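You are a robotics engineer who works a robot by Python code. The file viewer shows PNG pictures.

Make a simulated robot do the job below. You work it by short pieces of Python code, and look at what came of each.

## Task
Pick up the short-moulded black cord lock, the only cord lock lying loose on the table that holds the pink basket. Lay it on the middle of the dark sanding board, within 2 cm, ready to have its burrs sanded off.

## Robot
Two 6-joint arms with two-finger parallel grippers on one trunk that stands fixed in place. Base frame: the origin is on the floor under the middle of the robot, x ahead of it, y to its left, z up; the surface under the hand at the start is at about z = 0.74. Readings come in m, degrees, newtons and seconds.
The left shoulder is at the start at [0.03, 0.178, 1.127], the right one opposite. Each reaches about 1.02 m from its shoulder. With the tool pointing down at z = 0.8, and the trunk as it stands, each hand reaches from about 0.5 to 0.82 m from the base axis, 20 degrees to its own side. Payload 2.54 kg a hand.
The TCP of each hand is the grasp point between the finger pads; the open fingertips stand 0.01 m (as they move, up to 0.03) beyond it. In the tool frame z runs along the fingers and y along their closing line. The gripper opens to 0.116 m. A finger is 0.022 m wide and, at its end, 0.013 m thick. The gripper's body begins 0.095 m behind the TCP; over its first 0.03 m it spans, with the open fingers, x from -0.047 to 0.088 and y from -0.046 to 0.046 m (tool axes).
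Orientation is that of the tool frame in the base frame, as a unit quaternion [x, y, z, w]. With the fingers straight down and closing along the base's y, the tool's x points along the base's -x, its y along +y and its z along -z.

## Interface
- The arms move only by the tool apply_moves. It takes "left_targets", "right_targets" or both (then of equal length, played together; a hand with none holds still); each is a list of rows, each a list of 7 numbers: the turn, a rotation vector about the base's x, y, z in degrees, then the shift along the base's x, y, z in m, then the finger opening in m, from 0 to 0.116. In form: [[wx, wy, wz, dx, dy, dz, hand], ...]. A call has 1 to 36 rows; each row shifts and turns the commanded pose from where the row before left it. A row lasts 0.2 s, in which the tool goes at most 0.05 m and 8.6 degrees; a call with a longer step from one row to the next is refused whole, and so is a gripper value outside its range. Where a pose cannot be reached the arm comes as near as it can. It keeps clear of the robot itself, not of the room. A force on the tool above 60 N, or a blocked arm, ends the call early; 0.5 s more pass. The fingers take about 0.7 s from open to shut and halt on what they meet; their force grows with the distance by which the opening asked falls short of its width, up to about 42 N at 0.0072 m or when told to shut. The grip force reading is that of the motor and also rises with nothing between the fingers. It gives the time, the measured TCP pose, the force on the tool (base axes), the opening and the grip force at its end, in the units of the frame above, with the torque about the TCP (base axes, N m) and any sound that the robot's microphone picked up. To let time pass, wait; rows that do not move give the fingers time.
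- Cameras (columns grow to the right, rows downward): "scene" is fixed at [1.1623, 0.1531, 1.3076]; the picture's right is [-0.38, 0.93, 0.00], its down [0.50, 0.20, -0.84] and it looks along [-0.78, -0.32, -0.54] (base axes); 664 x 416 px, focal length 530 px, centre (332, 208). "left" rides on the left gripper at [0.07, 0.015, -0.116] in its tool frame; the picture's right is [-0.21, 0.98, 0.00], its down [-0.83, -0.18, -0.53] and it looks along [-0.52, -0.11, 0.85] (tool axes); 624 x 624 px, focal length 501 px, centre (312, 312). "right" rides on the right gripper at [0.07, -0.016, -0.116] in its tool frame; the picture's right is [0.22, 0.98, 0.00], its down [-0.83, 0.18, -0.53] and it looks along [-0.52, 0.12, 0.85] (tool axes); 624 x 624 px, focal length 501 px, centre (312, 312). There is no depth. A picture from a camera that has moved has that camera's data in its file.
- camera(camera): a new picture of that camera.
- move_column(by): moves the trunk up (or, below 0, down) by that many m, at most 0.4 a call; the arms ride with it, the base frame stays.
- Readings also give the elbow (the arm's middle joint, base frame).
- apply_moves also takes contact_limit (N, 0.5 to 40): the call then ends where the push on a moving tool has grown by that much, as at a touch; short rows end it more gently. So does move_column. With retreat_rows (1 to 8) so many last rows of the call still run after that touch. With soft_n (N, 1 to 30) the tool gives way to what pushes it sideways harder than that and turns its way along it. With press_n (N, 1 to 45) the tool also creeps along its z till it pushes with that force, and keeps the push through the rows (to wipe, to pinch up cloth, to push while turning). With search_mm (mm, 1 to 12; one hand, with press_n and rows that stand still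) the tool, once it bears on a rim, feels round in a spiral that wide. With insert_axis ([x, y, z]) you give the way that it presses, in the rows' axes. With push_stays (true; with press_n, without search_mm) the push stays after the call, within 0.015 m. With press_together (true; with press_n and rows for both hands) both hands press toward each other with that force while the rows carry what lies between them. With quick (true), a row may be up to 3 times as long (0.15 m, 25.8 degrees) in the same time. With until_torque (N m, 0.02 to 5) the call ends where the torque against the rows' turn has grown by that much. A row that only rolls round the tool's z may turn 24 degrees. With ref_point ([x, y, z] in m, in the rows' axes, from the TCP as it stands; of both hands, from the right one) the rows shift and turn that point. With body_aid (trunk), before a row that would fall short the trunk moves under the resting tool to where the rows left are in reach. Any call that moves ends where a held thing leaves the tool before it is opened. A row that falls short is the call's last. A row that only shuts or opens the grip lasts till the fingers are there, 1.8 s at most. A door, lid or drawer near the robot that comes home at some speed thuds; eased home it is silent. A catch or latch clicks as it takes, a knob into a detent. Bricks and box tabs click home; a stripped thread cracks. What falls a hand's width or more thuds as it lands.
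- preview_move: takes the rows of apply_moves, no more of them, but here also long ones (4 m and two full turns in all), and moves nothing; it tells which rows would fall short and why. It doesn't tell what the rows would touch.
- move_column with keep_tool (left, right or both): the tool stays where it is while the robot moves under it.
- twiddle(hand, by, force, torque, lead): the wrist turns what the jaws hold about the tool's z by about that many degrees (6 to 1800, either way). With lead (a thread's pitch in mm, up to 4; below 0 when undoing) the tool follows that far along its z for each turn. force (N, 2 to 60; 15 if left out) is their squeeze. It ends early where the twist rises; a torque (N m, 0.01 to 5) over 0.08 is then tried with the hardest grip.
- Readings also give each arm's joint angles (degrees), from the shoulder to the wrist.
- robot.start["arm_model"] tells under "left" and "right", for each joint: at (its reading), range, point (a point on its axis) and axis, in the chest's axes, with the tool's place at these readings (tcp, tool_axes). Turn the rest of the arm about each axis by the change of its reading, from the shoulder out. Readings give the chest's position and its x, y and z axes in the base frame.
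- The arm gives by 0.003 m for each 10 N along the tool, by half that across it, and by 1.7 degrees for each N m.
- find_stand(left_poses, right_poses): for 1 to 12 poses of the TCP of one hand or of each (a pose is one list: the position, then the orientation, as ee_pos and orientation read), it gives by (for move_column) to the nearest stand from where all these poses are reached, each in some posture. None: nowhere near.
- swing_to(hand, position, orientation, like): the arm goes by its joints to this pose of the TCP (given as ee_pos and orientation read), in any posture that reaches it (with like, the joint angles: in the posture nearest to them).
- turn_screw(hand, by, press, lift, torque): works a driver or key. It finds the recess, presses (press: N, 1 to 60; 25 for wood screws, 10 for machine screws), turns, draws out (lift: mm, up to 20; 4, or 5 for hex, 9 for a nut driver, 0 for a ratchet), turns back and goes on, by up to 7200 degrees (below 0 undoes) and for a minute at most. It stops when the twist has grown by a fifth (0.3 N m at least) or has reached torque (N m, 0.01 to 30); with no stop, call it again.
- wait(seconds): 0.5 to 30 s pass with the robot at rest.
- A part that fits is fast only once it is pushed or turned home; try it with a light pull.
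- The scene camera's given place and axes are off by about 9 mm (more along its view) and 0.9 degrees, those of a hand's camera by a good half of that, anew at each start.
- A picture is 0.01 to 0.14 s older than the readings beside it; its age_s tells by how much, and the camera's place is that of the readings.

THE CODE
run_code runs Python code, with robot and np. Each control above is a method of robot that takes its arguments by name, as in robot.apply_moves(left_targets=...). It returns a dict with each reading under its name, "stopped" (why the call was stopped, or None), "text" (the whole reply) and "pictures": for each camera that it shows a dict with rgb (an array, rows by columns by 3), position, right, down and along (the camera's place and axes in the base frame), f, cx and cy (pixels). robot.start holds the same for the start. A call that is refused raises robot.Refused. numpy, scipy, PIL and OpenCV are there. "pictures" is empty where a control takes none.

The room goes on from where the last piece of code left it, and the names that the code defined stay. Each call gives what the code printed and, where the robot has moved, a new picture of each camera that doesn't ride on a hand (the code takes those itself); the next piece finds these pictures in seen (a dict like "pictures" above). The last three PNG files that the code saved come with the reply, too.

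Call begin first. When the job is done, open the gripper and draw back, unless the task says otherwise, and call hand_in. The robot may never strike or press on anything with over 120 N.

Request:
begin()

```text
The code runs in /workdir/runs/start0.
time: 0.0
left_ee_pos: [0.5614, 0.102, 1.0677]
left_orientation: [0.001, 1.0, 0.0, -0.001]
left_wrist_force: [-0.6, -0.4, -0.6]
left_torque: [0.0, 0.0, -0.03]
left_opening: 0.116
left_finger_force: 0.1
left_joint angles: [-8.3, 23.0, 0.0, 114.9, 0.0, 89.9, 8.3]
left_elbow: [0.1672, 0.1598, 1.4528]
right_ee_pos: [0.4022, -0.2649, 1.0788]
right_orientation: [0.0, 1.0, 0.0, -0.001]
right_wrist_force: [-0.7, -0.6, 0.0]
right_torque: [0.03, 0.01, 0.03]
right_opening: 0.1159
right_finger_force: 0.1
right_joint angles: [13.3, -1.4, 0.0, 118.2, 0.0, 89.9, -13.3]
right_elbow: [0.0243, -0.1771, 1.483]
trunk travel left (down, up): [-0.175, 0.365]
chest position: [0.0029, -0.0001, 1.1257]
chest axes: [[1.0, 0.0004, -0.0024], [-0.0004, 1.0, 0.0004], [0.0024, -0.0004, 1.0]]
at 0 s; pictures: scene
```

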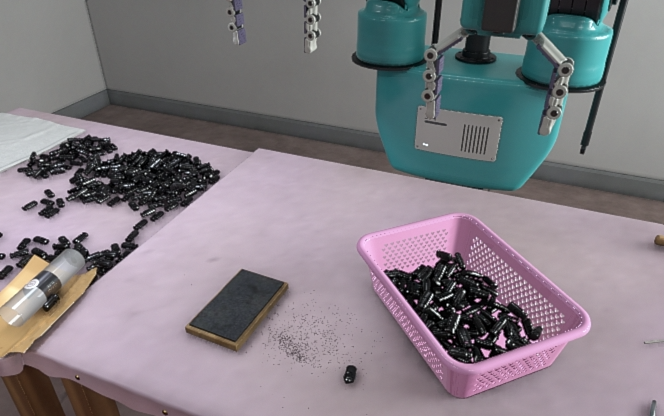

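```python
from PIL import Image
import numpy as np
def save(p,name,scale=1,crop=None):
    im=Image.fromarray(np.asarray(p['rgb']).astype(np.uint8))
    if crop: im=im.crop(crop)
    if scale!=1: im=im.resize((int(im.width*scale),int(im.height*scale)),Image.LANCZOS)
    im.save(name)
def ray(p,u,v):
    d=np.array(p['along'])+np.array(p['right'])*(u-p['cx'])/p['f']+np.array(p['down'])*(v-p['cy'])/p['f']
    return np.array(p['position']),d/np.linalg.norm(d)
def onz(p,u,v,z):
    o,d=ray(p,u,v); return o+d*(z-o[2])/d[2]
def proj(p,X):
    d=np.array(X)-np.array(p['position']); a=d@np.array(p['along'])
    return np.array([p['cx']+p['f']*(d@np.array(p['right']))/a,p['cy']+p['f']*(d@np.array(p['down']))/a])
S0=robot.start['pictures']['scene']
print({k:v for k,v in S0.items() if k!='rgb'})
print(robot.start['arm_model'])
print('lock',onz(S0,350,374,0.745))
for uv in [(243,269),(286,283),(236,343),(187,326)]: print(onz(S0,*uv,0.755))
for uv in [(358,243),(465,214),(591,324),(455,372)]: print('basket',onz(S0,*uv,0.83))
save(S0,'s.png',3,(160,220,440,416))
L=robot.camera(camera='left')['pictures']['left'];save(L,'l.png')
R=robot.camera(camera='right')['pictures']['right'];save(R,'r.png')
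```

```text
{'position': array([1.1623, 0.1531, 1.3076]), 'right': array([-0.3797,  0.9251,  0.    ]), 'down': array([ 0.4978,  0.2043, -0.8429]), 'along': array([-0.7797, -0.32  , -0.5381]), 'f': 529.6, 'cx': 332.0, 'cy': 208.0, 'age_s': 0.046}
{'left': {'at': [-8.33, 22.98, 0.0, 114.86, -0.01, 89.91, 8.35], 'range': [[-129.0, 129.0], [-52.0, 84.0], [0.0, 0.0], [28.0, 167.0], [-164.0, 164.0], [-115.0, 115.0], [-172.0, 172.0]], 'point': [[0.0277, 0.1785, -0.1624], [0.0273, 0.1786, 0.0013], [0.068, 0.1726, 0.0991], [0.163, 0.1587, 0.3272], [0.4564, 0.1157, 0.1907], [0.5553, 0.1012, 0.191], [0.5556, 0.1012, 0.126]], 'axis': [[-0.0024, 0.0004, 1.0], [0.0, 0.0, 0.0], [0.0, 0.0, 0.0], [0.0, 0.0, 0.0], [-0.9895, 0.1449, -0.0024], [0.1449, 0.9894, 0.0002], [-0.0039, 0.0003, 1.0]], 'slides': [False, False, False, False, False, False, False], 'tcp': [0.5563, 0.1011, -0.054], 'tool_axes': [[-1.0, -0.0003, -0.0039], [-0.0003, 1.0, -0.0003], [0.0039, -0.0003, -1.0]]}, 'right': {'at': [13.27, -1.36, 0.0, 118.23, 0.02, 89.92, -13.29], 'range': [[-129.0, 129.0], [-52.0, 84.0], [0.0, 0.0], [28.0, 167.0], [-164.0, 164.0], [-115.0, 115.0], [-172.0, 172.0]], 'point': [[0.0277, -0.1778, -0.1623], [0.0273, -0.1777, 0.0015], [0.0245, -0.1771, 0.1075], [0.0182, -0.1756, 0.3549], [0.2985, -0.2417, 0.2012], [0.3958, -0.2646, 0.2015], [0.3961, -0.2647, 0.1365]], 'axis': [[0.0024, -0.0004, -1.0], [0.0, 0.0, 0.0], [0.0, 0.0, 0.0], [0.0, 0.0, 0.0], [0.9733, -0.2295, 0.0024], [0.2295, 0.9733, 0.0005], [0.0039, -0.0004, -1.0]], 'slides': [False, False, False, False, False, False, False], 'tcp': [0.3968, -0.2647, -0.0435], 'tool_axes': [[-1.0, -0.0004, -0.0039], [-0.0004, 1.0, -0.0004], [0.0039, -0.0004, -1.0]]}}
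lock [ 0.71591472 -0.00434145  0.745     ]
[ 0.58937083 -0.24007293  0.755     ]
[ 0.59393647 -0.15907738  0.755     ]
[ 0.73371802 -0.16659723  0.755     ]
[ 0.73232268 -0.24866356  0.755     ]
basket [ 0.5466515  -0.05688913  0.83      ]
basket [0.40409089 0.07865629 0.83      ]
basket [0.59639024 0.27017805 0.83      ]
basket [0.73573155 0.12807024 0.83      ]
at 0 s; pictures: s.png, l.png, r.png
```

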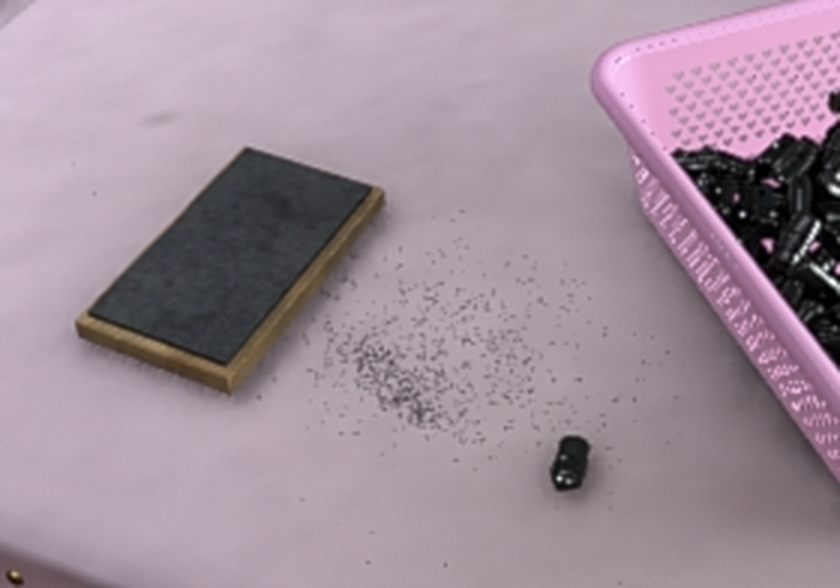

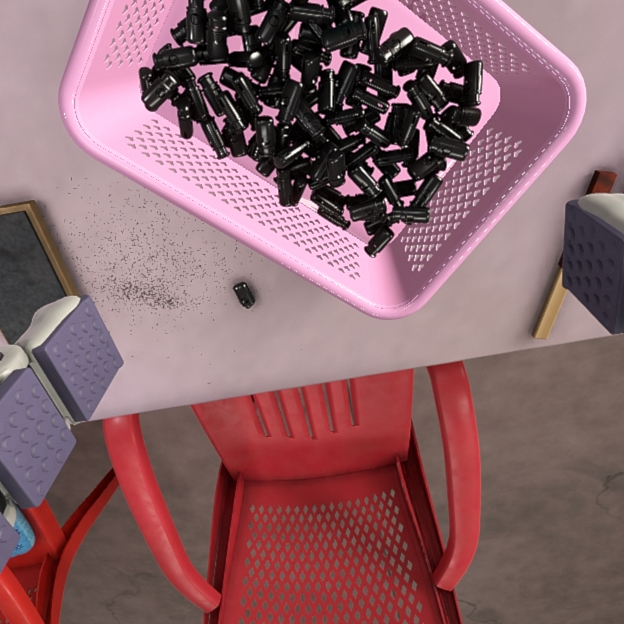

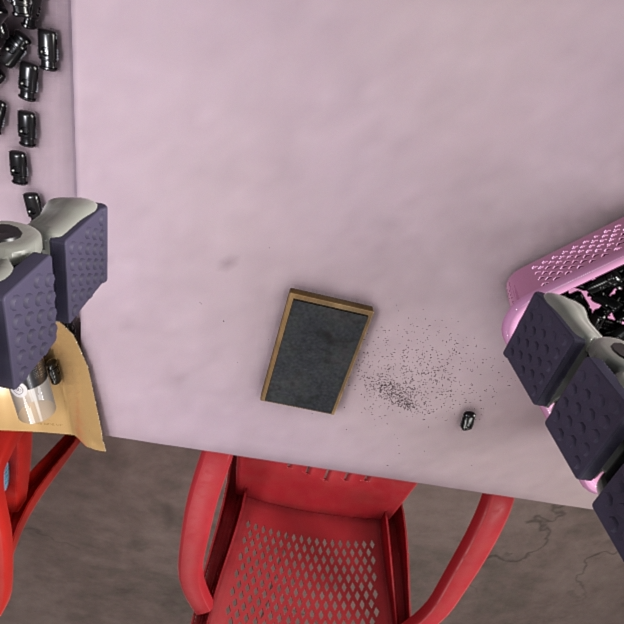

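```python
def tri(obs):
    A=np.zeros((3,3));b=np.zeros(3)
    for p,u,v in obs:
        o,d=ray(p,u,v);M=np.eye(3)-np.outer(d,d);A+=M;b+=M@o
    X=np.linalg.solve(A,b)
    return X,[np.round(proj(p,X)-[u,v],1) for p,u,v in obs]
print(tri([(S0,350,374),(L,244,294),(R,468,420)]))
print(tri([(L,244,294),(R,468,420)]))
for s,r in [((243,269),(293,296)),((286,283),(372,313)),((236,343),(333,412)),((187,326),(263,400))]:
    print(tri([(S0,*s),(R,*r)]))
for p in (L,R): print({k:v for k,v in p.items() if k!='rgb'})
save(L,'l.png',8,(204,254,284,334));save(R,'r.png',4,(250,270,500,450))
```

```text
(array([ 0.71978732, -0.00300364,  0.75108563]), [array([ 0. , -0.6]), array([ 1.5, -2.6]), array([-1.8,  1.8])])
(array([ 0.71801391, -0.00340137,  0.75352633]), [array([ 0.3, -2.9]), array([-1. ,  2.1])])
(array([ 0.58843864, -0.24270362,  0.75369633]), [array([-1. , -0.1]), array([ 1.6, -0.5])])
(array([ 0.59213778, -0.15968695,  0.75339109]), [array([0.2, 0. ]), array([-0.3,  0.1])])
(array([ 0.73447773, -0.16639261,  0.75586167]), [array([-0.2,  0. ]), array([ 0.3, -0.1])])
(array([ 0.73302708, -0.24979704,  0.75560204]), [array([-1. , -0.1]), array([ 1.2, -0.5])])
{'position': array([0.4914, 0.1146, 1.1837]), 'right': array([0.2149, 0.9767, 0.001 ]), 'down': array([ 0.8262, -0.1823,  0.5332]), 'along': array([ 0.5209, -0.1138, -0.846 ]), 'f': 500.8, 'cx': 312.0, 'cy': 312.0, 'age_s': 0.033}
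{'position': array([ 0.3316, -0.2814,  1.1959]), 'right': array([-2.153e-01,  9.765e-01,  6.000e-04]), 'down': array([0.8259, 0.1818, 0.5337]), 'along': array([ 0.5211,  0.1155, -0.8457]), 'f': 500.8, 'cx': 312.0, 'cy': 312.0, 'age_s': 0.027}
at 0 s; pictures: l.png, r.png
```

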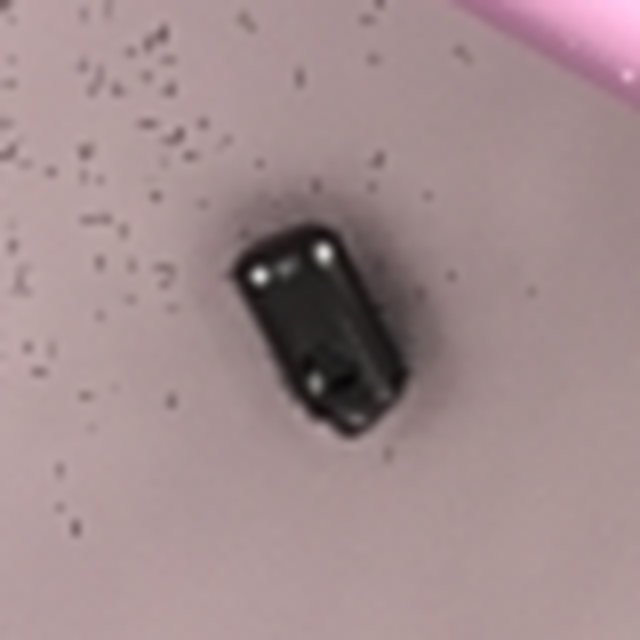

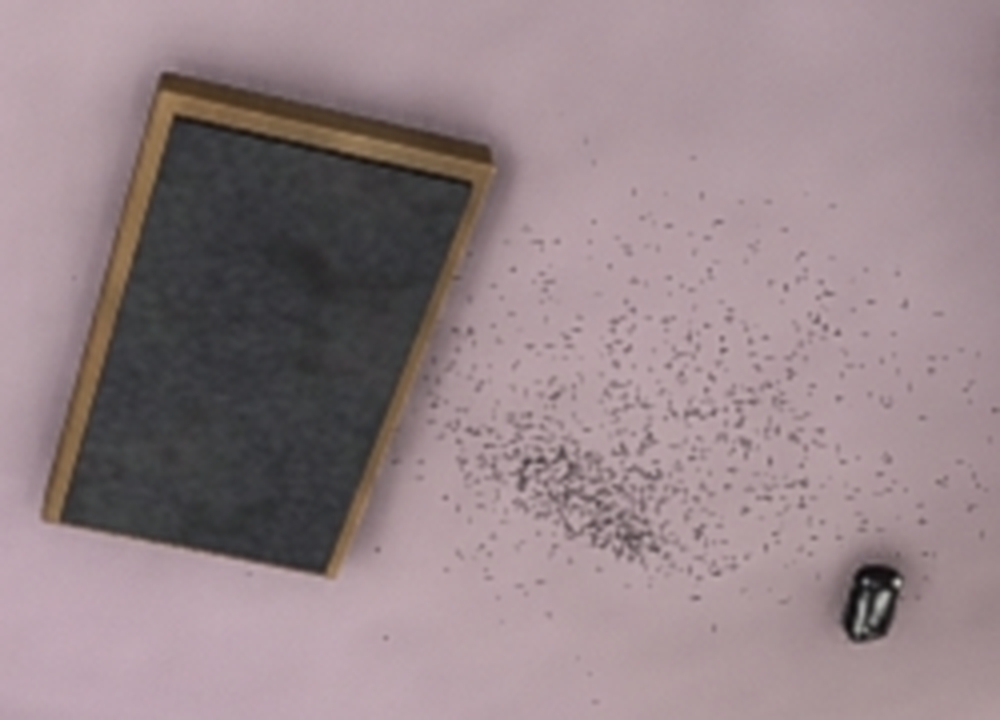

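```python
from scipy.spatial.transform import Rotation as Rot
state={'left':dict(p=np.array(robot.start['left_ee_pos']),q=Rot.from_quat(robot.start['left_orientation']),g=0.116),
       'right':dict(p=np.array(robot.start['right_ee_pos']),q=Rot.from_quat(robot.start['right_orientation']),g=0.116)}
Q0=Rot.from_quat([0,1,0,0])
def yawq(a): return Rot.from_euler('z',a,degrees=True)*Q0
def mkrows(h,p=None,q=None,g=None,step=0.03,astep=6,n=None):
    s=state[h]
    p=s['p'] if p is None else np.array(p,float); q=s['q'] if q is None else q; g=s['g'] if g is None else g
    dp=p-s['p']; w=(q*s['q'].inv()).as_rotvec(degrees=True)
    n=n or max(1,int(np.ceil(max(np.linalg.norm(dp)/step,np.linalg.norm(w)/astep))))
    return [[*map(float,w/n),*map(float,dp/n),float(g)] for _ in range(n)],p,q,g
def show(r,h):
    print('stopped',r['stopped'],'| t',r['time'],{k:r[h+'_'+k] for k in ['ee_pos','orientation','wrist_force','opening','finger_force']})
def go(h,p=None,q=None,g=None,step=0.03,astep=6,n=None,hold=0,**kw):
    rows,p,q,g=mkrows(h,p,q,g,step,astep,n)
    rows+= [[0,0,0,0,0,0,float(g)]]*hold
    r=robot.apply_moves(**{h+'_targets':rows},**kw)
    s=state[h]
    if r['stopped']: s.update(p=np.array(r[h+'_ee_pos']),q=Rot.from_quat(r[h+'_orientation']),g=g)
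    else: s.update(p=p,q=q,g=g)
    show(r,h); return r
print(onz(L,239.5,285,0.75),onz(L,250,306,0.75),onz(R,470,413,0.75),onz(R,466,429,0.75))
rows,*_=mkrows('left',[0.47,0.30,1.08]); print(robot.preview_move(left_targets=rows)['text'])
rows,*_=mkrows('right',[0.66,-0.06,0.95]); print(robot.preview_move(right_targets=rows)['text'])
print(robot.find_stand(right_poses=[[0.72,-0.003,0.76,*yawq(10).as_quat()],[0.66,-0.205,0.78,*yawq(0).as_quat()],[0.72,-0.003,0.9,*yawq(10).as_quat()]])['text'])
r=go('left',[0.47,0.30,1.08]); print(r['text'])
```

```text
[ 0.71211659 -0.00703288  0.75      ] [ 0.73782788 -0.00369706  0.75      ] [ 0.70610992 -0.0032722   0.75      ] [0.73235273 0.00207327 0.75      ]
every row is in reach
every row is in reach
by: 0.0
stopped None | t 2.9 {'ee_pos': [0.4689, 0.3009, 1.0814], 'orientation': [0.001, 1.0, 0.0, -0.001], 'wrist_force': [-0.4, -0.7, -0.3], 'opening': 0.116, 'finger_force': 0.1}
time: 2.9
left_ee_pos: [0.4689, 0.3009, 1.0814]
left_orientation: [0.001, 1.0, 0.0, -0.001]
left_wrist_force: [-0.4, -0.7, -0.3]
left_torque: [0.02, -0.02, -0.01]
left_opening: 0.116
left_finger_force: 0.1
left_joint angles: [15.5, 10.0, 0.0, 116.5, 0.0, 90.0, -15.5]
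left_elbow: [0.0891, 0.1985, 1.4731]
right_ee_pos: [0.4019, -0.2645, 1.0787]
right_orientation: [-0.001, 1.0, 0.0, -0.001]
right_wrist_force: [-0.4, -0.3, -0.5]
right_torque: [0.0, -0.02, 0.0]
right_opening: 0.1159
right_finger_force: 0.1
right_joint angles: [13.3, -1.3, 0.0, 118.3, 0.0, 90.0, -13.3]
right_elbow: [0.0243, -0.1771, 1.483]
left joints allow a turn about the tool's z of: [150.0, -180.0]
trunk travel left (down, up): [-0.175, 0.365]
chest position: [0.0025, 0.0004, 1.1257]
chest axes: [[1.0, 0.0, -0.002], [0.0, 1.0, -0.0001], [0.002, 0.0001, 1.0]]
at 3 s; pictures: scene
```

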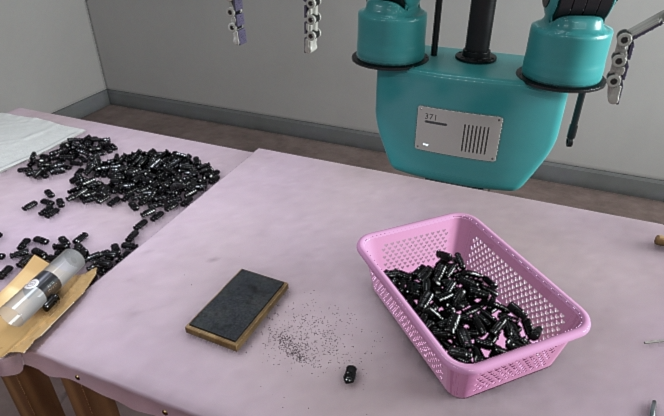

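```python
r=go('right',[0.62,-0.20,0.95],g=0.116,hold=2)
R1=robot.camera(camera='right')['pictures']['right'];save(R1,'r1.png')
r=go('right',[0.70,-0.02,0.93],yawq(10),g=0.116,hold=2)
R2=robot.camera(camera='right')['pictures']['right'];save(R2,'r2.png')
```

```text
stopped None | t 6.2 {'ee_pos': [0.6194, -0.2005, 0.9508], 'orientation': [-0.001, 1.0, 0.0, -0.001], 'wrist_force': [0.0, 0.3, 0.9], 'opening': 0.1159, 'finger_force': 0.0}
stopped None | t 8.2 {'ee_pos': [0.6968, -0.0195, 0.932], 'orientation': [-0.089, 0.996, -0.002, -0.002], 'wrist_force': [0.1, -0.2, -0.3], 'opening': 0.1159, 'finger_force': 0.0}
at 8 s; pictures: scene, r1.png, r2.png
```

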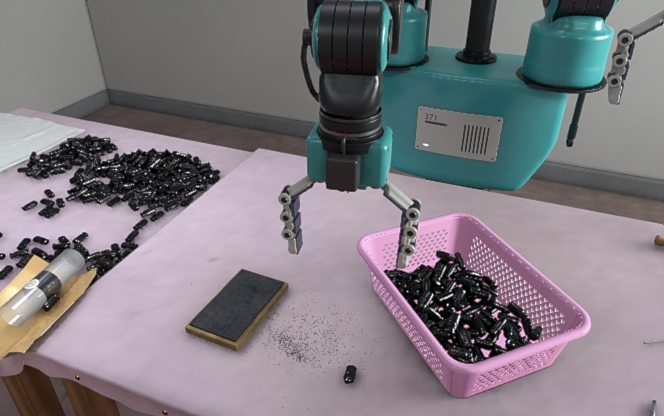

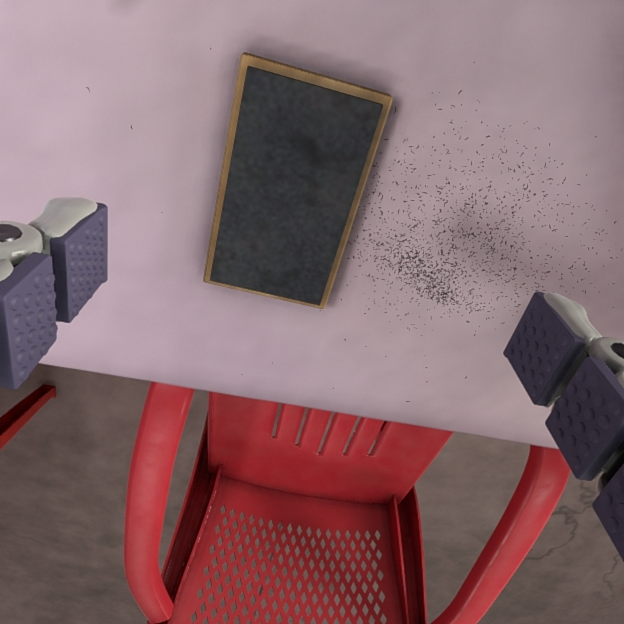

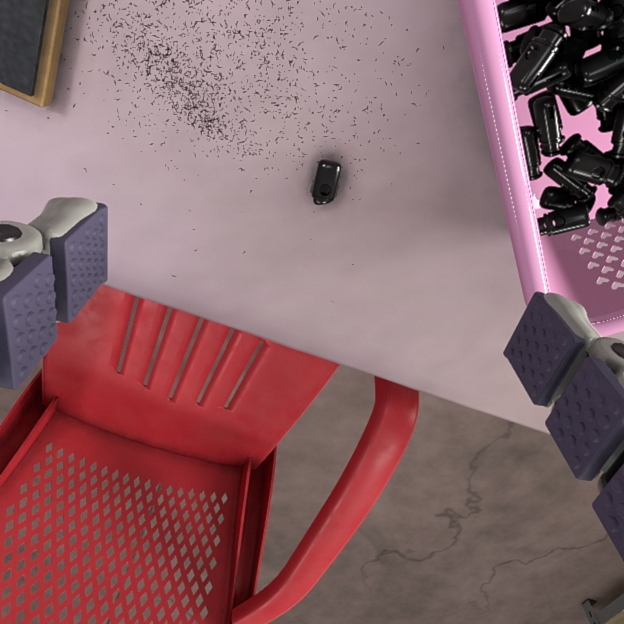

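```python
print('lock',tri([(S0,350,374),(L,244,294),(R,468,420),(R2,326,182)]))
print('lock R only',tri([(R,468,420),(R2,326,182)]))
# board wood top corners
cs=[]
for r0,r1,s in [((291,293),(243,54),(243,269)),((373,312),(392,97),(288,284)),((333,413),(324,308),(237,344)),((261,400),(204,281),(185,327))]:
    X,e=tri([(R,*r0),(R1,*r1),(S0,*s)]);cs.append(X);print(X,e)
print(np.mean(cs,0))
print(tri([(R,333,413),(R1,324,308),(R2,45,101),(S0,237,344)]))
# rim: outer edge lines as planes
def plane(p,a,b):
    o,d1=ray(p,*a);_,d2=ray(p,*b);n=np.cross(d1,d2);n/=np.linalg.norm(n);return n,n@o
for z in (0.81,0.82,0.83,0.84,0.85):
    out=[]
    for p,a,b in [(R2,(460,0),(527,295)),(L,(82,153),(365,313)),(S0,(358,252),(441,362))]:
        A=onz(p,*a,z);B=onz(p,*b,z)
        out.append([round(A[1]+(x-A[0])*(B[1]-A[1])/(B[0]-A[0]),4) for x in (0.62,0.70)])
    print(z,out)
save(R2,'r2.png',8,(286,142,366,222)); save(seen['scene'],'s.png',3,(240,100,500,416))
```

```text
lock (array([ 0.718615  , -0.00337183,  0.75073828]), [array([ 0.1, -1.1]), array([ 0.8, -3.7]), array([-1.8,  0.8]), array([-0.6,  4.5])])
lock R only (array([ 0.71468005, -0.00409515,  0.75377488]), [array([-0.5,  0.2]), array([ 1. , -0.3])])
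[ 0.58517923 -0.24620982  0.75135034] [array([ 1., -2.]), array([3.6, 3. ]), array([-1.7, -0.6])]
[ 0.58968921 -0.15851419  0.75082985] [array([ 0.2, -1.9]), array([0.7, 4. ]), array([-0.4, -0.5])]
[ 0.73564919 -0.16551572  0.75556539] [array([ 0.8, -0.4]), array([0.8, 0.1]), array([-1.1, -0. ])]
[ 0.73399664 -0.25312757  0.75385771] [array([ 0.4, -1.3]), array([1.9, 1.5]), array([-1.2, -0.5])]
[ 0.66112857 -0.20584183  0.75290082]
(array([ 0.73470845, -0.16565643,  0.75542187]), [array([ 0.8, -1.1]), array([ 0.9, -1.1]), array([-0.9,  3.6]), array([-0.8, -0.5])])
0.81 [[np.float64(0.0185), np.float64(0.1001)], [np.float64(-0.0018), np.float64(0.0775)], [np.float64(0.0193), np.float64(0.0993)]]
0.82 [[np.float64(0.0152), np.float64(0.0968)], [np.float64(0.0047), np.float64(0.084)], [np.float64(0.0111), np.float64(0.0911)]]
0.83 [[np.float64(0.012), np.float64(0.0936)], [np.float64(0.0112), np.float64(0.0906)], [np.float64(0.0029), np.float64(0.0829)]]
0.84 [[np.float64(0.0087), np.float64(0.0903)], [np.float64(0.0178), np.float64(0.0971)], [np.float64(-0.0053), np.float64(0.0747)]]
0.85 [[np.float64(0.0055), np.float64(0.0871)], [np.float64(0.0243), np.float64(0.1036)], [np.float64(-0.0135), np.float64(0.0665)]]
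at 8 s; pictures: r2.png, s.png
```

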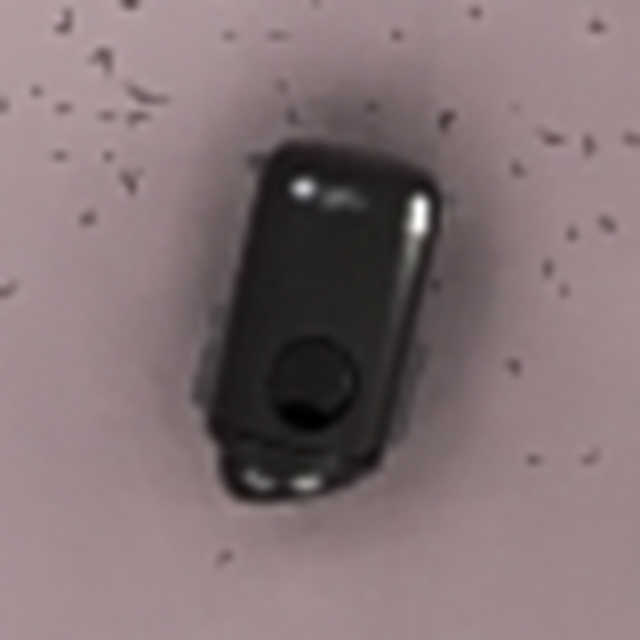

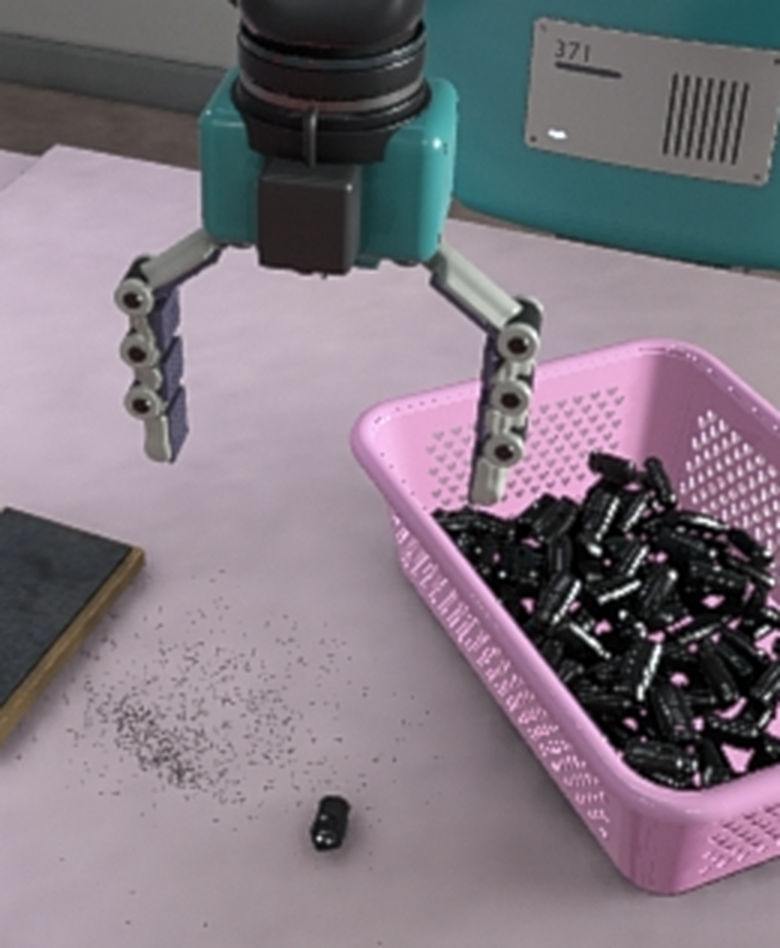

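```python
a=onz(R2,286+352/8,142+165/8,0.75);b=onz(R2,286+298/8,142+450/8,0.75);print(a,b,np.degrees(np.arctan2(*(b-a)[[1,0]])))
print(np.linalg.norm(onz(R2,286+240/8,142+290/8,0.748)-onz(R2,286+418/8,142+320/8,0.748)))
r=go('right',[0.716,-0.004,0.90],yawq(10),g=0.04,hold=4)
R3=robot.camera(camera='right')['pictures']['right'];save(R3,'r3.png')
r=go('right',[0.716,-0.004,0.82],yawq(10),g=0.04,hold=2,step=0.02)
R4=robot.camera(camera='right')['pictures']['right'];save(R4,'r4.png')
S=robot.camera(camera='scene')['pictures']['scene'];save(S,'s.png',3,(240,160,500,416))
print(r['text'])
```

```text
[ 0.70449526 -0.00649036  0.75      ] [ 0.72617939 -0.00153898  0.75      ] 12.86246062427584
0.013819751130896755
stopped None | t 9.6 {'ee_pos': [0.7138, -0.0032, 0.9018], 'orientation': [-0.088, 0.996, -0.001, 0.001], 'wrist_force': [0.5, 0.0, 0.0], 'opening': 0.0398, 'finger_force': 0.0}
stopped None | t 11.2 {'ee_pos': [0.7135, -0.0062, 0.8213], 'orientation': [-0.088, 0.996, -0.001, 0.001], 'wrist_force': [0.4, -0.6, -0.7], 'opening': 0.0398, 'finger_force': 0.1}
time: 11.2
left_ee_pos: [0.4697, 0.3008, 1.0816]
left_orientation: [0.001, 1.0, 0.0, -0.001]
left_wrist_force: [-0.1, -0.1, -0.4]
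left_mean force: [-0.41, 0.4, -0.18]
left_torque: [-0.01, 0.02, 0.01]
left_opening: 0.116
left_finger_force: 0.2
left_joint angles: [15.6, 9.7, 0.0, 116.5, 0.0, 89.9, -15.6]
left_elbow: [0.0873, 0.1958, 1.4761]
right_ee_pos: [0.7135, -0.0062, 0.8213]
right_orientation: [-0.088, 0.996, -0.001, 0.001]
right_wrist_force: [0.4, -0.6, -0.7]
right_mean force: [-0.08, 0.2, -0.49]
right_torque: [-0.02, 0.0, -0.04]
right_opening: 0.0398
right_finger_force: 0.1
right_joint angles: [-14.2, 69.3, 0.0, 124.0, -0.1, 89.7, 4.1]
right_elbow: [0.3519, -0.0955, 1.252]
right joints allow a turn about the tool's z of: [160.0, -170.0]
trunk travel left (down, up): [-0.175, 0.365]
chest position: [0.0036, 0.0004, 1.125]
chest axes: [[1.0, 0.0, -0.0033], [0.0, 1.0, -0.0008], [0.0033, 0.0008, 1.0]]
at 11 s; pictures: scene, r3.png, r4.png, s.png
```

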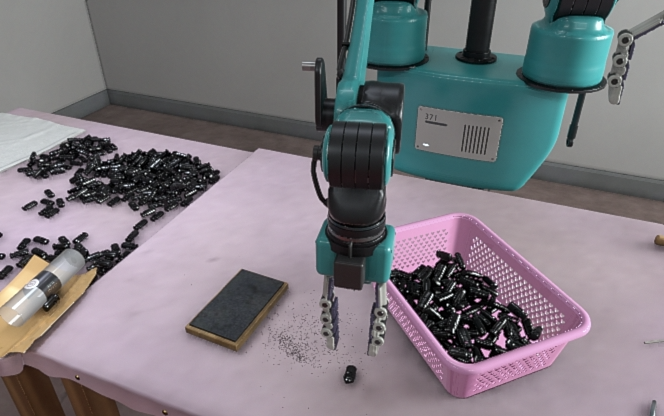

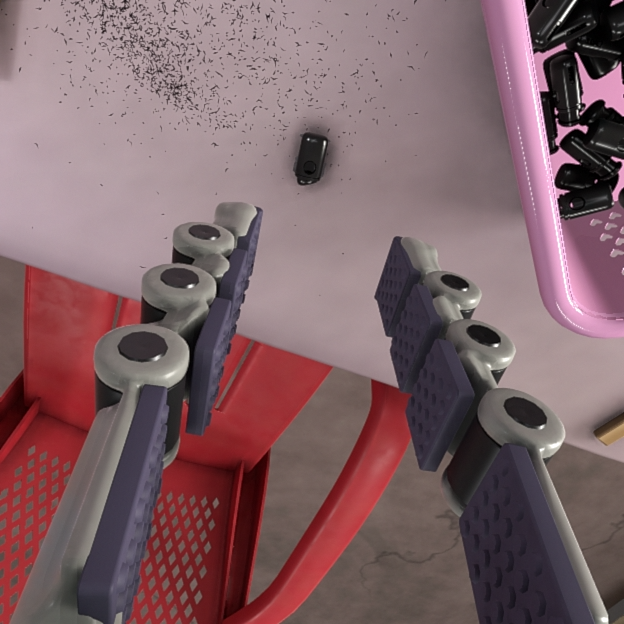

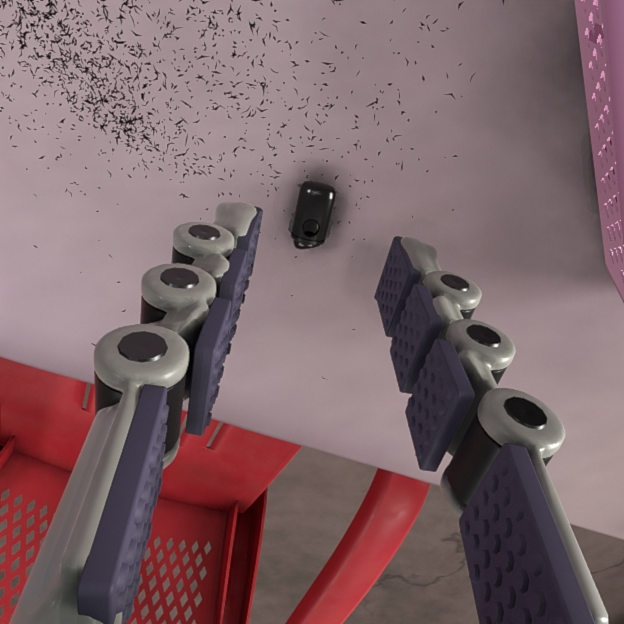

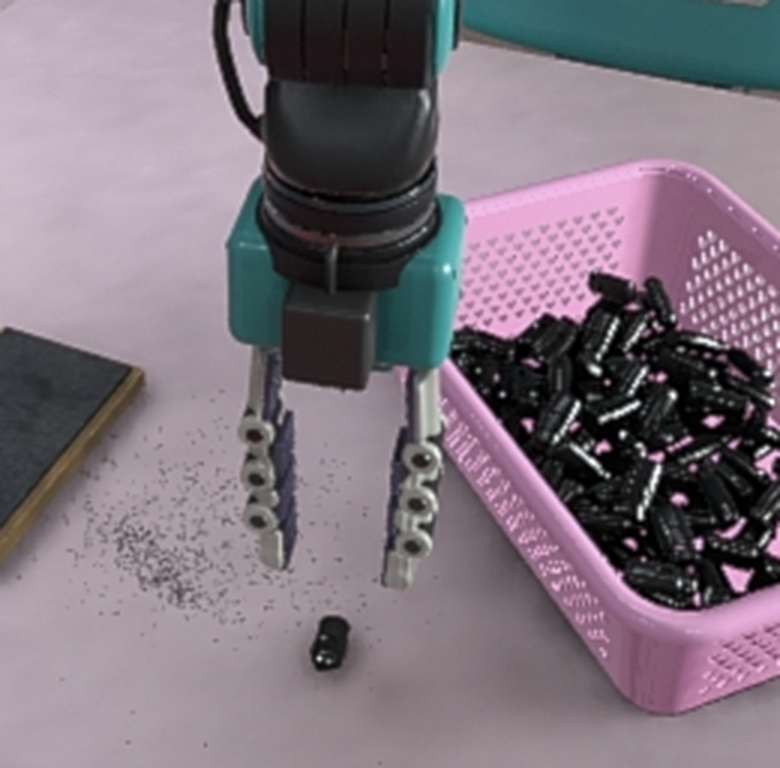

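```python
print(tri([(R,468,420),(R2,326,182),(R3,311.5,158.5),(R4,313.5,214.5)]))
for z in (0.742,0.746,0.75): print(z,onz(R4,313.5,214.5,z),onz(R3,311.5,158.5,z))
P=np.array(r['right_ee_pos']);Rq=Rot.from_quat(r['right_orientation'])
def tool_ray(p,u,v):
    o,d=ray(p,u,v);return Rq.inv().apply(o-P),Rq.inv().apply(d)
for uv,y in [((263,209),-0.02),((395,237),0.02),((376,294),0.02),((254,266),-0.02)]:
    o,d=tool_ray(R4,*uv);print(uv,o+d*(y-o[1])/d[1])
# both front corners: 0.04 apart
o,d1=tool_ray(R4,263,209);o,d2=tool_ray(R4,395,237)
for z in (0.015,0.02,0.025,0.03): print(z,o+d1*(z-o[2])/d1[2],o+d2*(z-o[2])/d2[2])
print(tri([(S,240+288/3,160+567/3),(R4,258,255)]),tri([(S,240+386/3,160+586/3),(R4,376,294)]))
a=onz(R4,318,186,0.749);b=onz(R4,309,240,0.749);print(a,b,np.degrees(np.arctan2(*(b-a)[[1,0]])))
save(R4,'r4.png',4,(220,150,440,320))
```

```text
(array([ 0.71440879, -0.0046254 ,  0.75392392]), [array([-0.8,  0.1]), array([ 0.4, -1. ]), array([-0.3, -2.3]), array([2.2, 4.4])])
0.742 [ 0.71736636 -0.00429442  0.742     ] [ 0.71847179 -0.00283089  0.742     ]
0.746 [ 0.71592517 -0.00489464  0.746     ] [ 0.71745083 -0.0032361   0.746     ]
0.75 [ 0.71448397 -0.00549486  0.75      ] [ 0.71642987 -0.0036413   0.75      ]
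(263, 209) [-0.02074764 -0.02        0.11687792]
(395, 237) [0.01841608 0.02       0.01589662]
(376, 294) [-0.00083117  0.02        0.01595244]
(254, 266) [-0.06760552 -0.02        0.14581088]
0.015 [ 0.0189637  -0.01806155  0.015     ] [0.01876692 0.01975839 0.015     ]
0.02 [ 0.01701473 -0.01815668  0.02      ] [0.01681045 0.02110573 0.02      ]
0.025 [ 0.01506577 -0.01825182  0.025     ] [0.01485397 0.02245307 0.025     ]
0.03 [ 0.0131168  -0.01834696  0.03      ] [0.0128975 0.0238004 0.03     ]
(array([ 0.72024408, -0.02276897,  0.7890546 ]), [array([0., 0.]), array([ 0., -0.])]) (array([0.71708439, 0.0193403 , 0.79173253]), [array([-0.7,  0.1]), array([2.8, 0.1])])
[ 0.70353778 -0.00817073  0.749     ] [ 0.72566804 -0.0028365   0.749     ] 13.551934414323384
at 11 s; pictures: r4.png
```

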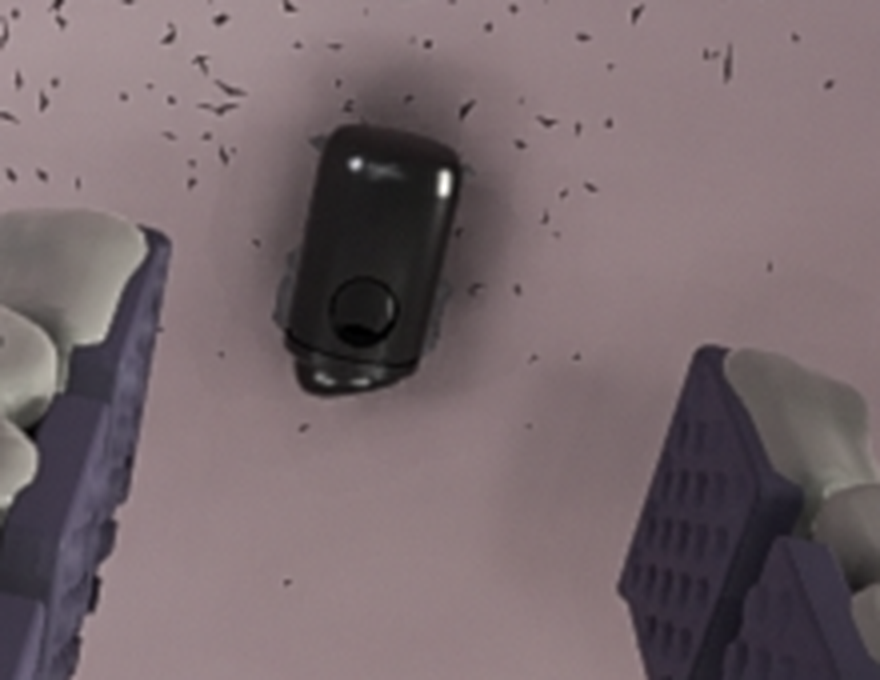

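```python
r=go('right',[0.7195,-0.0055,0.79],yawq(13),g=0.034,hold=3,step=0.01)
R5=robot.camera(camera='right')['pictures']['right'];save(R5,'r5.png',3,(180,130,480,380))
S=robot.camera(camera='scene')['pictures']['scene'];save(S,'s.png',4,(270,230,450,416))
```

```text
stopped None | t 12.6 {'ee_pos': [0.7168, -0.0059, 0.7932], 'orientation': [-0.112, 0.994, -0.004, -0.001], 'wrist_force': [1.1, -0.4, 0.0], 'opening': 0.0335, 'finger_force': 0.1}
at 13 s; pictures: scene, r5.png, s.png
```

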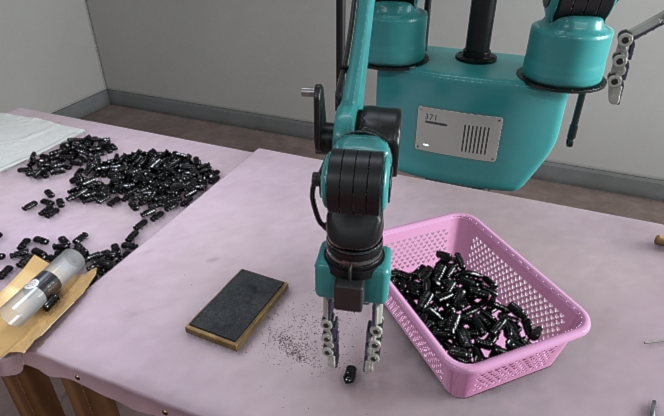

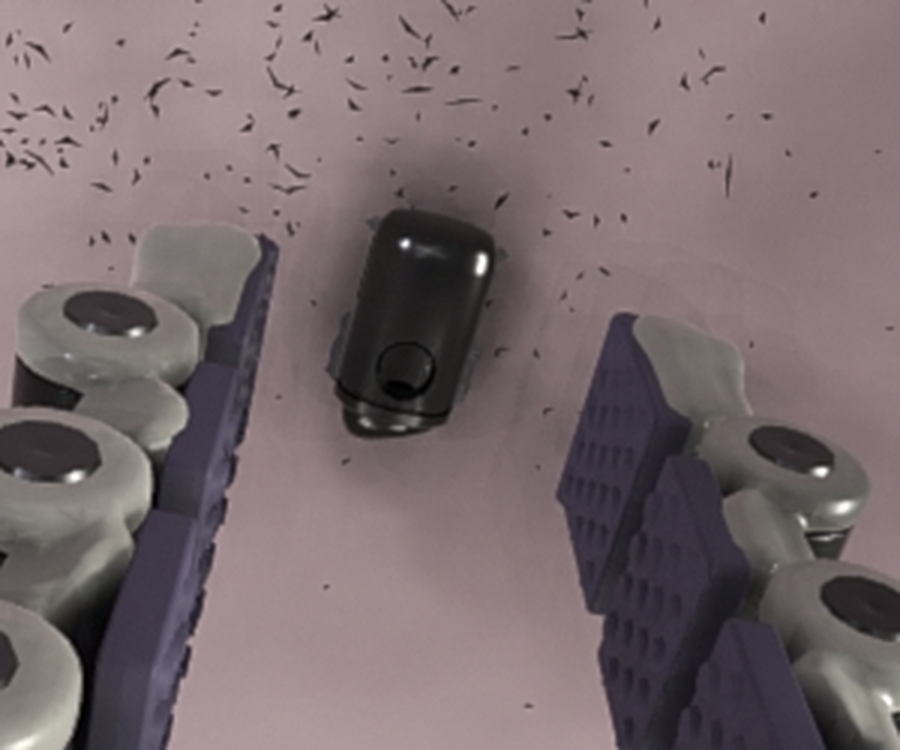

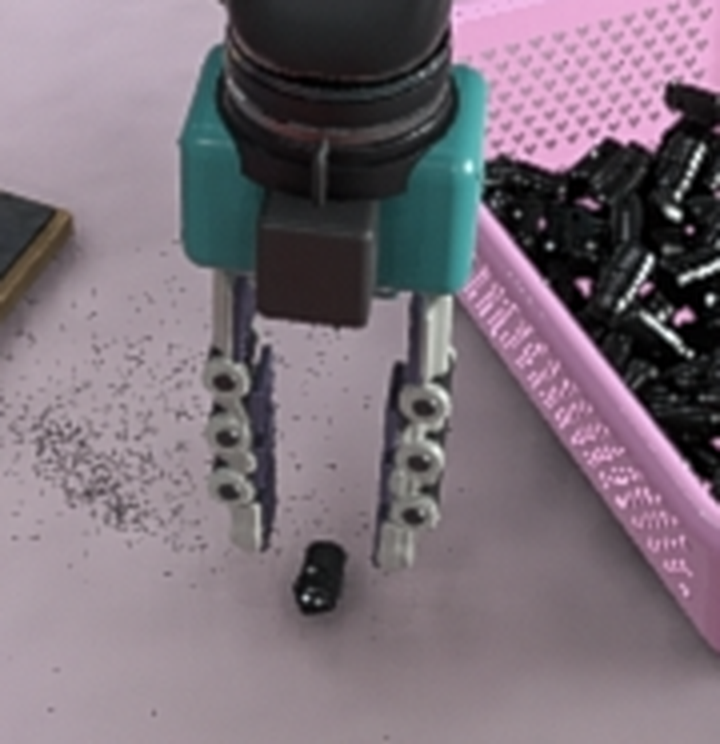

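```python
r=go('right',[0.7195,-0.0065,0.762],step=0.002,contact_limit=3)
print(r['text'])
R6=robot.camera(camera='right')['pictures']['right'];save(R6,'r6.png',3,(180,130,480,380))
S=robot.camera(camera='scene')['pictures']['scene'];save(S,'s.png',4,(270,230,450,416))
```

```text
stopped stopped in row 13 (right hand): the force on the tool changed by as much as was asked; the commanded pose now lies on the row's line, as far along as the tool got | t 15.8 {'ee_pos': [0.7182, -0.0066, 0.7696], 'orientation': [-0.112, 0.994, -0.003, -0.002], 'wrist_force': [0.3, 0.4, -0.2], 'opening': 0.0335, 'finger_force': 0.1}
time: 15.8
left_ee_pos: [0.4699, 0.3009, 1.0815]
left_orientation: [0.001, 1.0, 0.0, -0.001]
left_wrist_force: [-0.6, 0.8, -0.4]
left_torque: [-0.01, 0.0, -0.02]
left_opening: 0.116
left_finger_force: 0.1
left_joint angles: [15.6, 9.8, 0.0, 116.5, 0.0, 89.9, -15.6]
left_elbow: [0.0873, 0.1958, 1.4761]
right_ee_pos: [0.7182, -0.0066, 0.7696]
right_orientation: [-0.112, 0.994, -0.003, -0.002]
right_wrist_force: [0.3, 0.4, -0.2]
right_torque: [-0.01, -0.01, -0.03]
right_opening: 0.0335
right_finger_force: 0.1
right_joint angles: [-14.1, 76.0, 0.0, 126.4, -0.2, 89.9, 1.2]
right_elbow: [0.3625, -0.0937, 1.2102]
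right joints allow a turn about the tool's z of: [170.0, -170.0]
trunk travel left (down, up): [-0.175, 0.365]
chest position: [0.0037, 0.0004, 1.1249]
chest axes: [[1.0, 0.0, -0.0034], [0.0, 1.0, -0.0009], [0.0034, 0.0009, 1.0]]
stopped in row 13 (right hand): the force on the tool changed by as much as was asked; the commanded pose now lies on the row's line, as far along as the tool got
at 16 s; pictures: scene, r6.png, s.png
```

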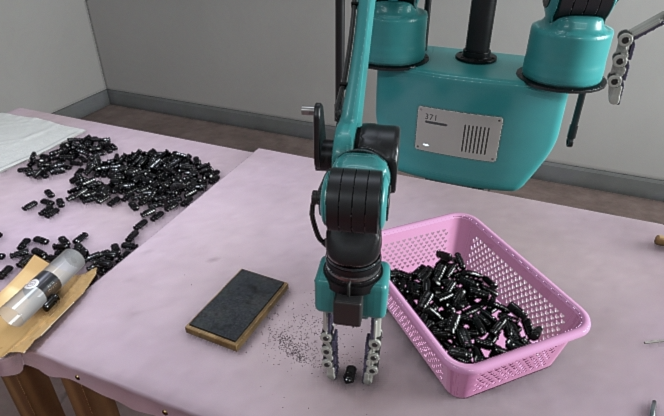

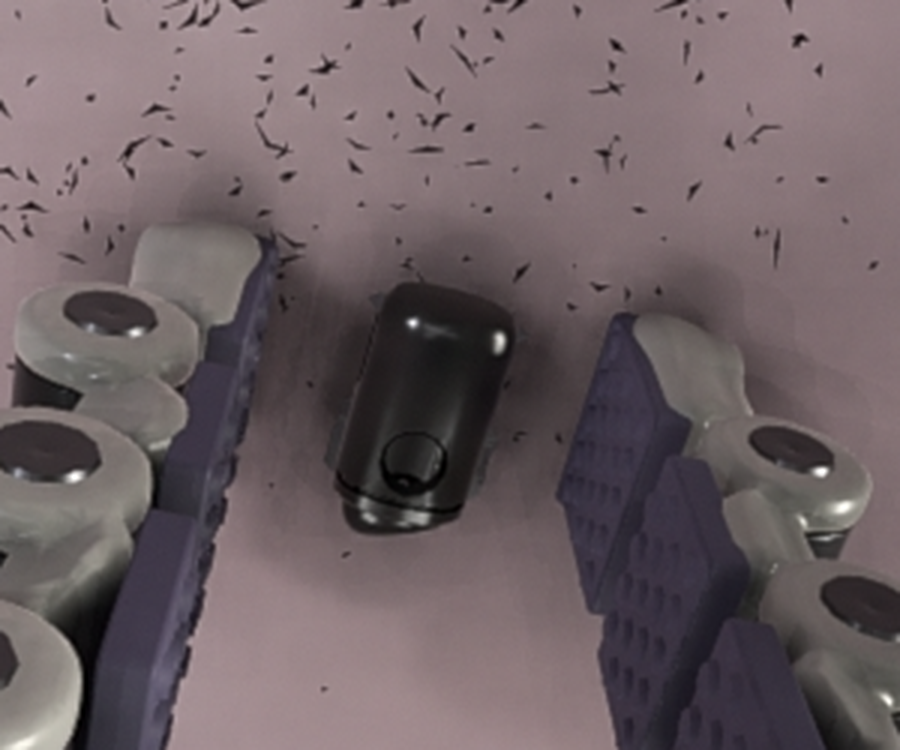

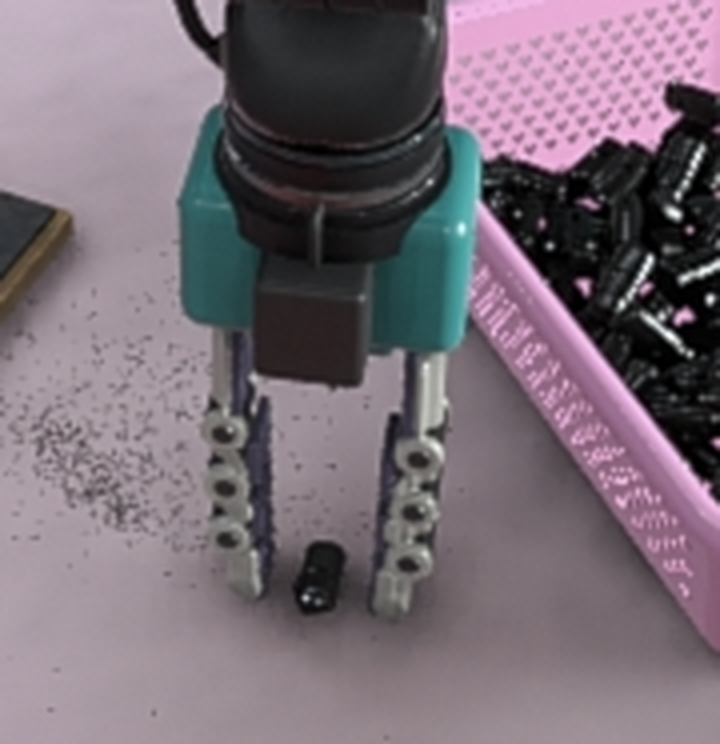

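```python
p=state['right']['p']+[0,0,0.0015]
r=go('right',p,hold=1)
r=go('right',g=0.02,hold=2)
r=go('right',g=0.009,hold=4)
R7=robot.camera(camera='right')['pictures']['right'];save(R7,'r7.png',3,(180,130,480,380))
S=robot.camera(camera='scene')['pictures']['scene'];save(S,'s.png',4,(270,230,450,416))
```

```text
stopped None | t 16.4 {'ee_pos': [0.717, -0.0068, 0.7704], 'orientation': [-0.112, 0.994, -0.003, -0.002], 'wrist_force': [-0.1, 0.1, 0.5], 'opening': 0.0335, 'finger_force': 0.1}
stopped None | t 17.4 {'ee_pos': [0.717, -0.0063, 0.7706], 'orientation': [-0.112, 0.994, -0.001, 0.003], 'wrist_force': [-0.4, -0.4, 0.1], 'opening': 0.0196, 'finger_force': 0.0}
stopped None | t 18.8 {'ee_pos': [0.7173, -0.0068, 0.7705], 'orientation': [-0.112, 0.994, 0.002, 0.001], 'wrist_force': [0.1, -0.7, 0.2], 'opening': 0.0145, 'finger_force': 23.9}
at 19 s; pictures: scene, r7.png, s.png
```

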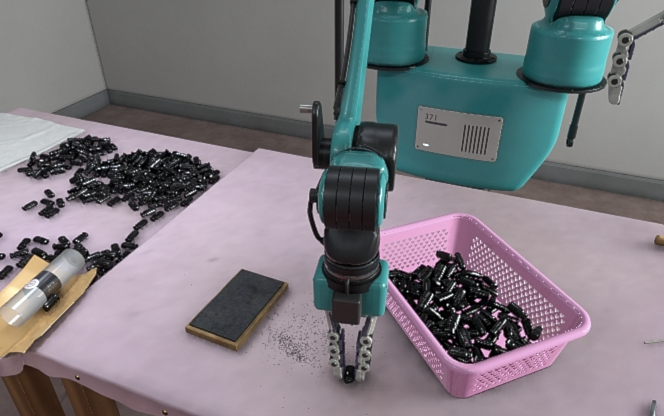

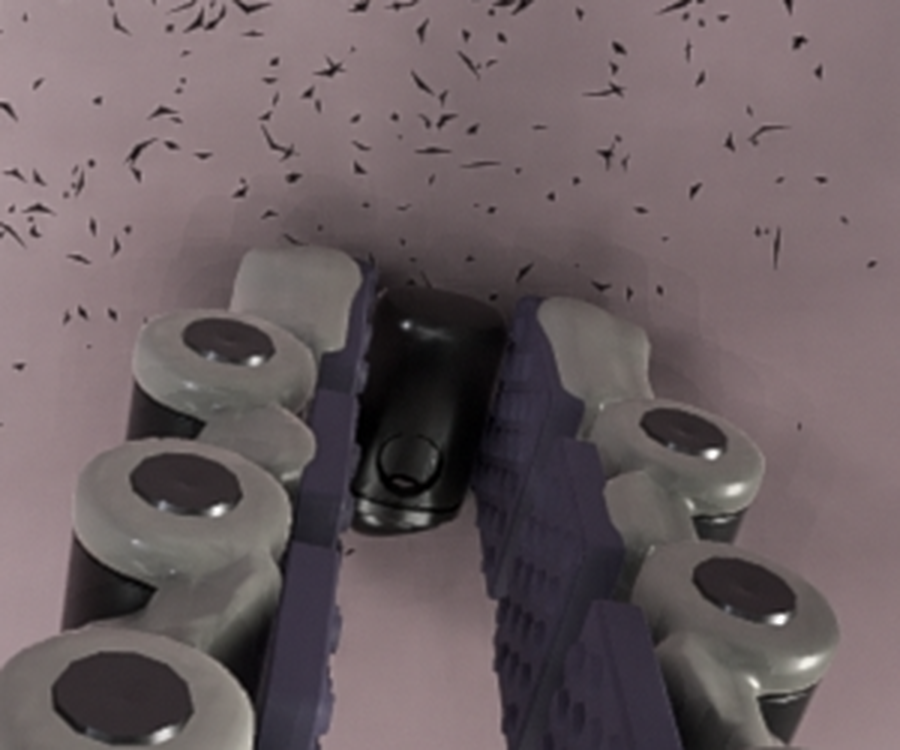

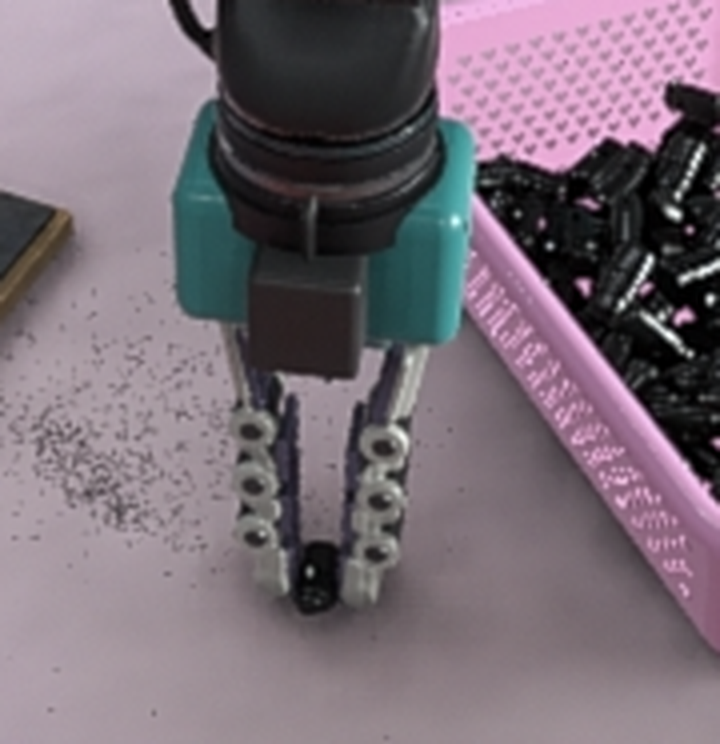

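```python
r=go('right',state['right']['p']+[0,0,0.06],step=0.01,hold=1)
R8=robot.camera(camera='right')['pictures']['right'];save(R8,'r8.png',3,(180,130,480,380))
S=robot.camera(camera='scene')['pictures']['scene'];save(S,'s.png',4,(270,230,450,416))
```

```text
stopped None | t 20.6 {'ee_pos': [0.717, -0.0058, 0.8324], 'orientation': [-0.112, 0.994, 0.002, 0.001], 'wrist_force': [-0.3, 0.8, 1.2], 'opening': 0.0145, 'finger_force': 24.1}
at 21 s; pictures: scene, r8.png, s.png
```

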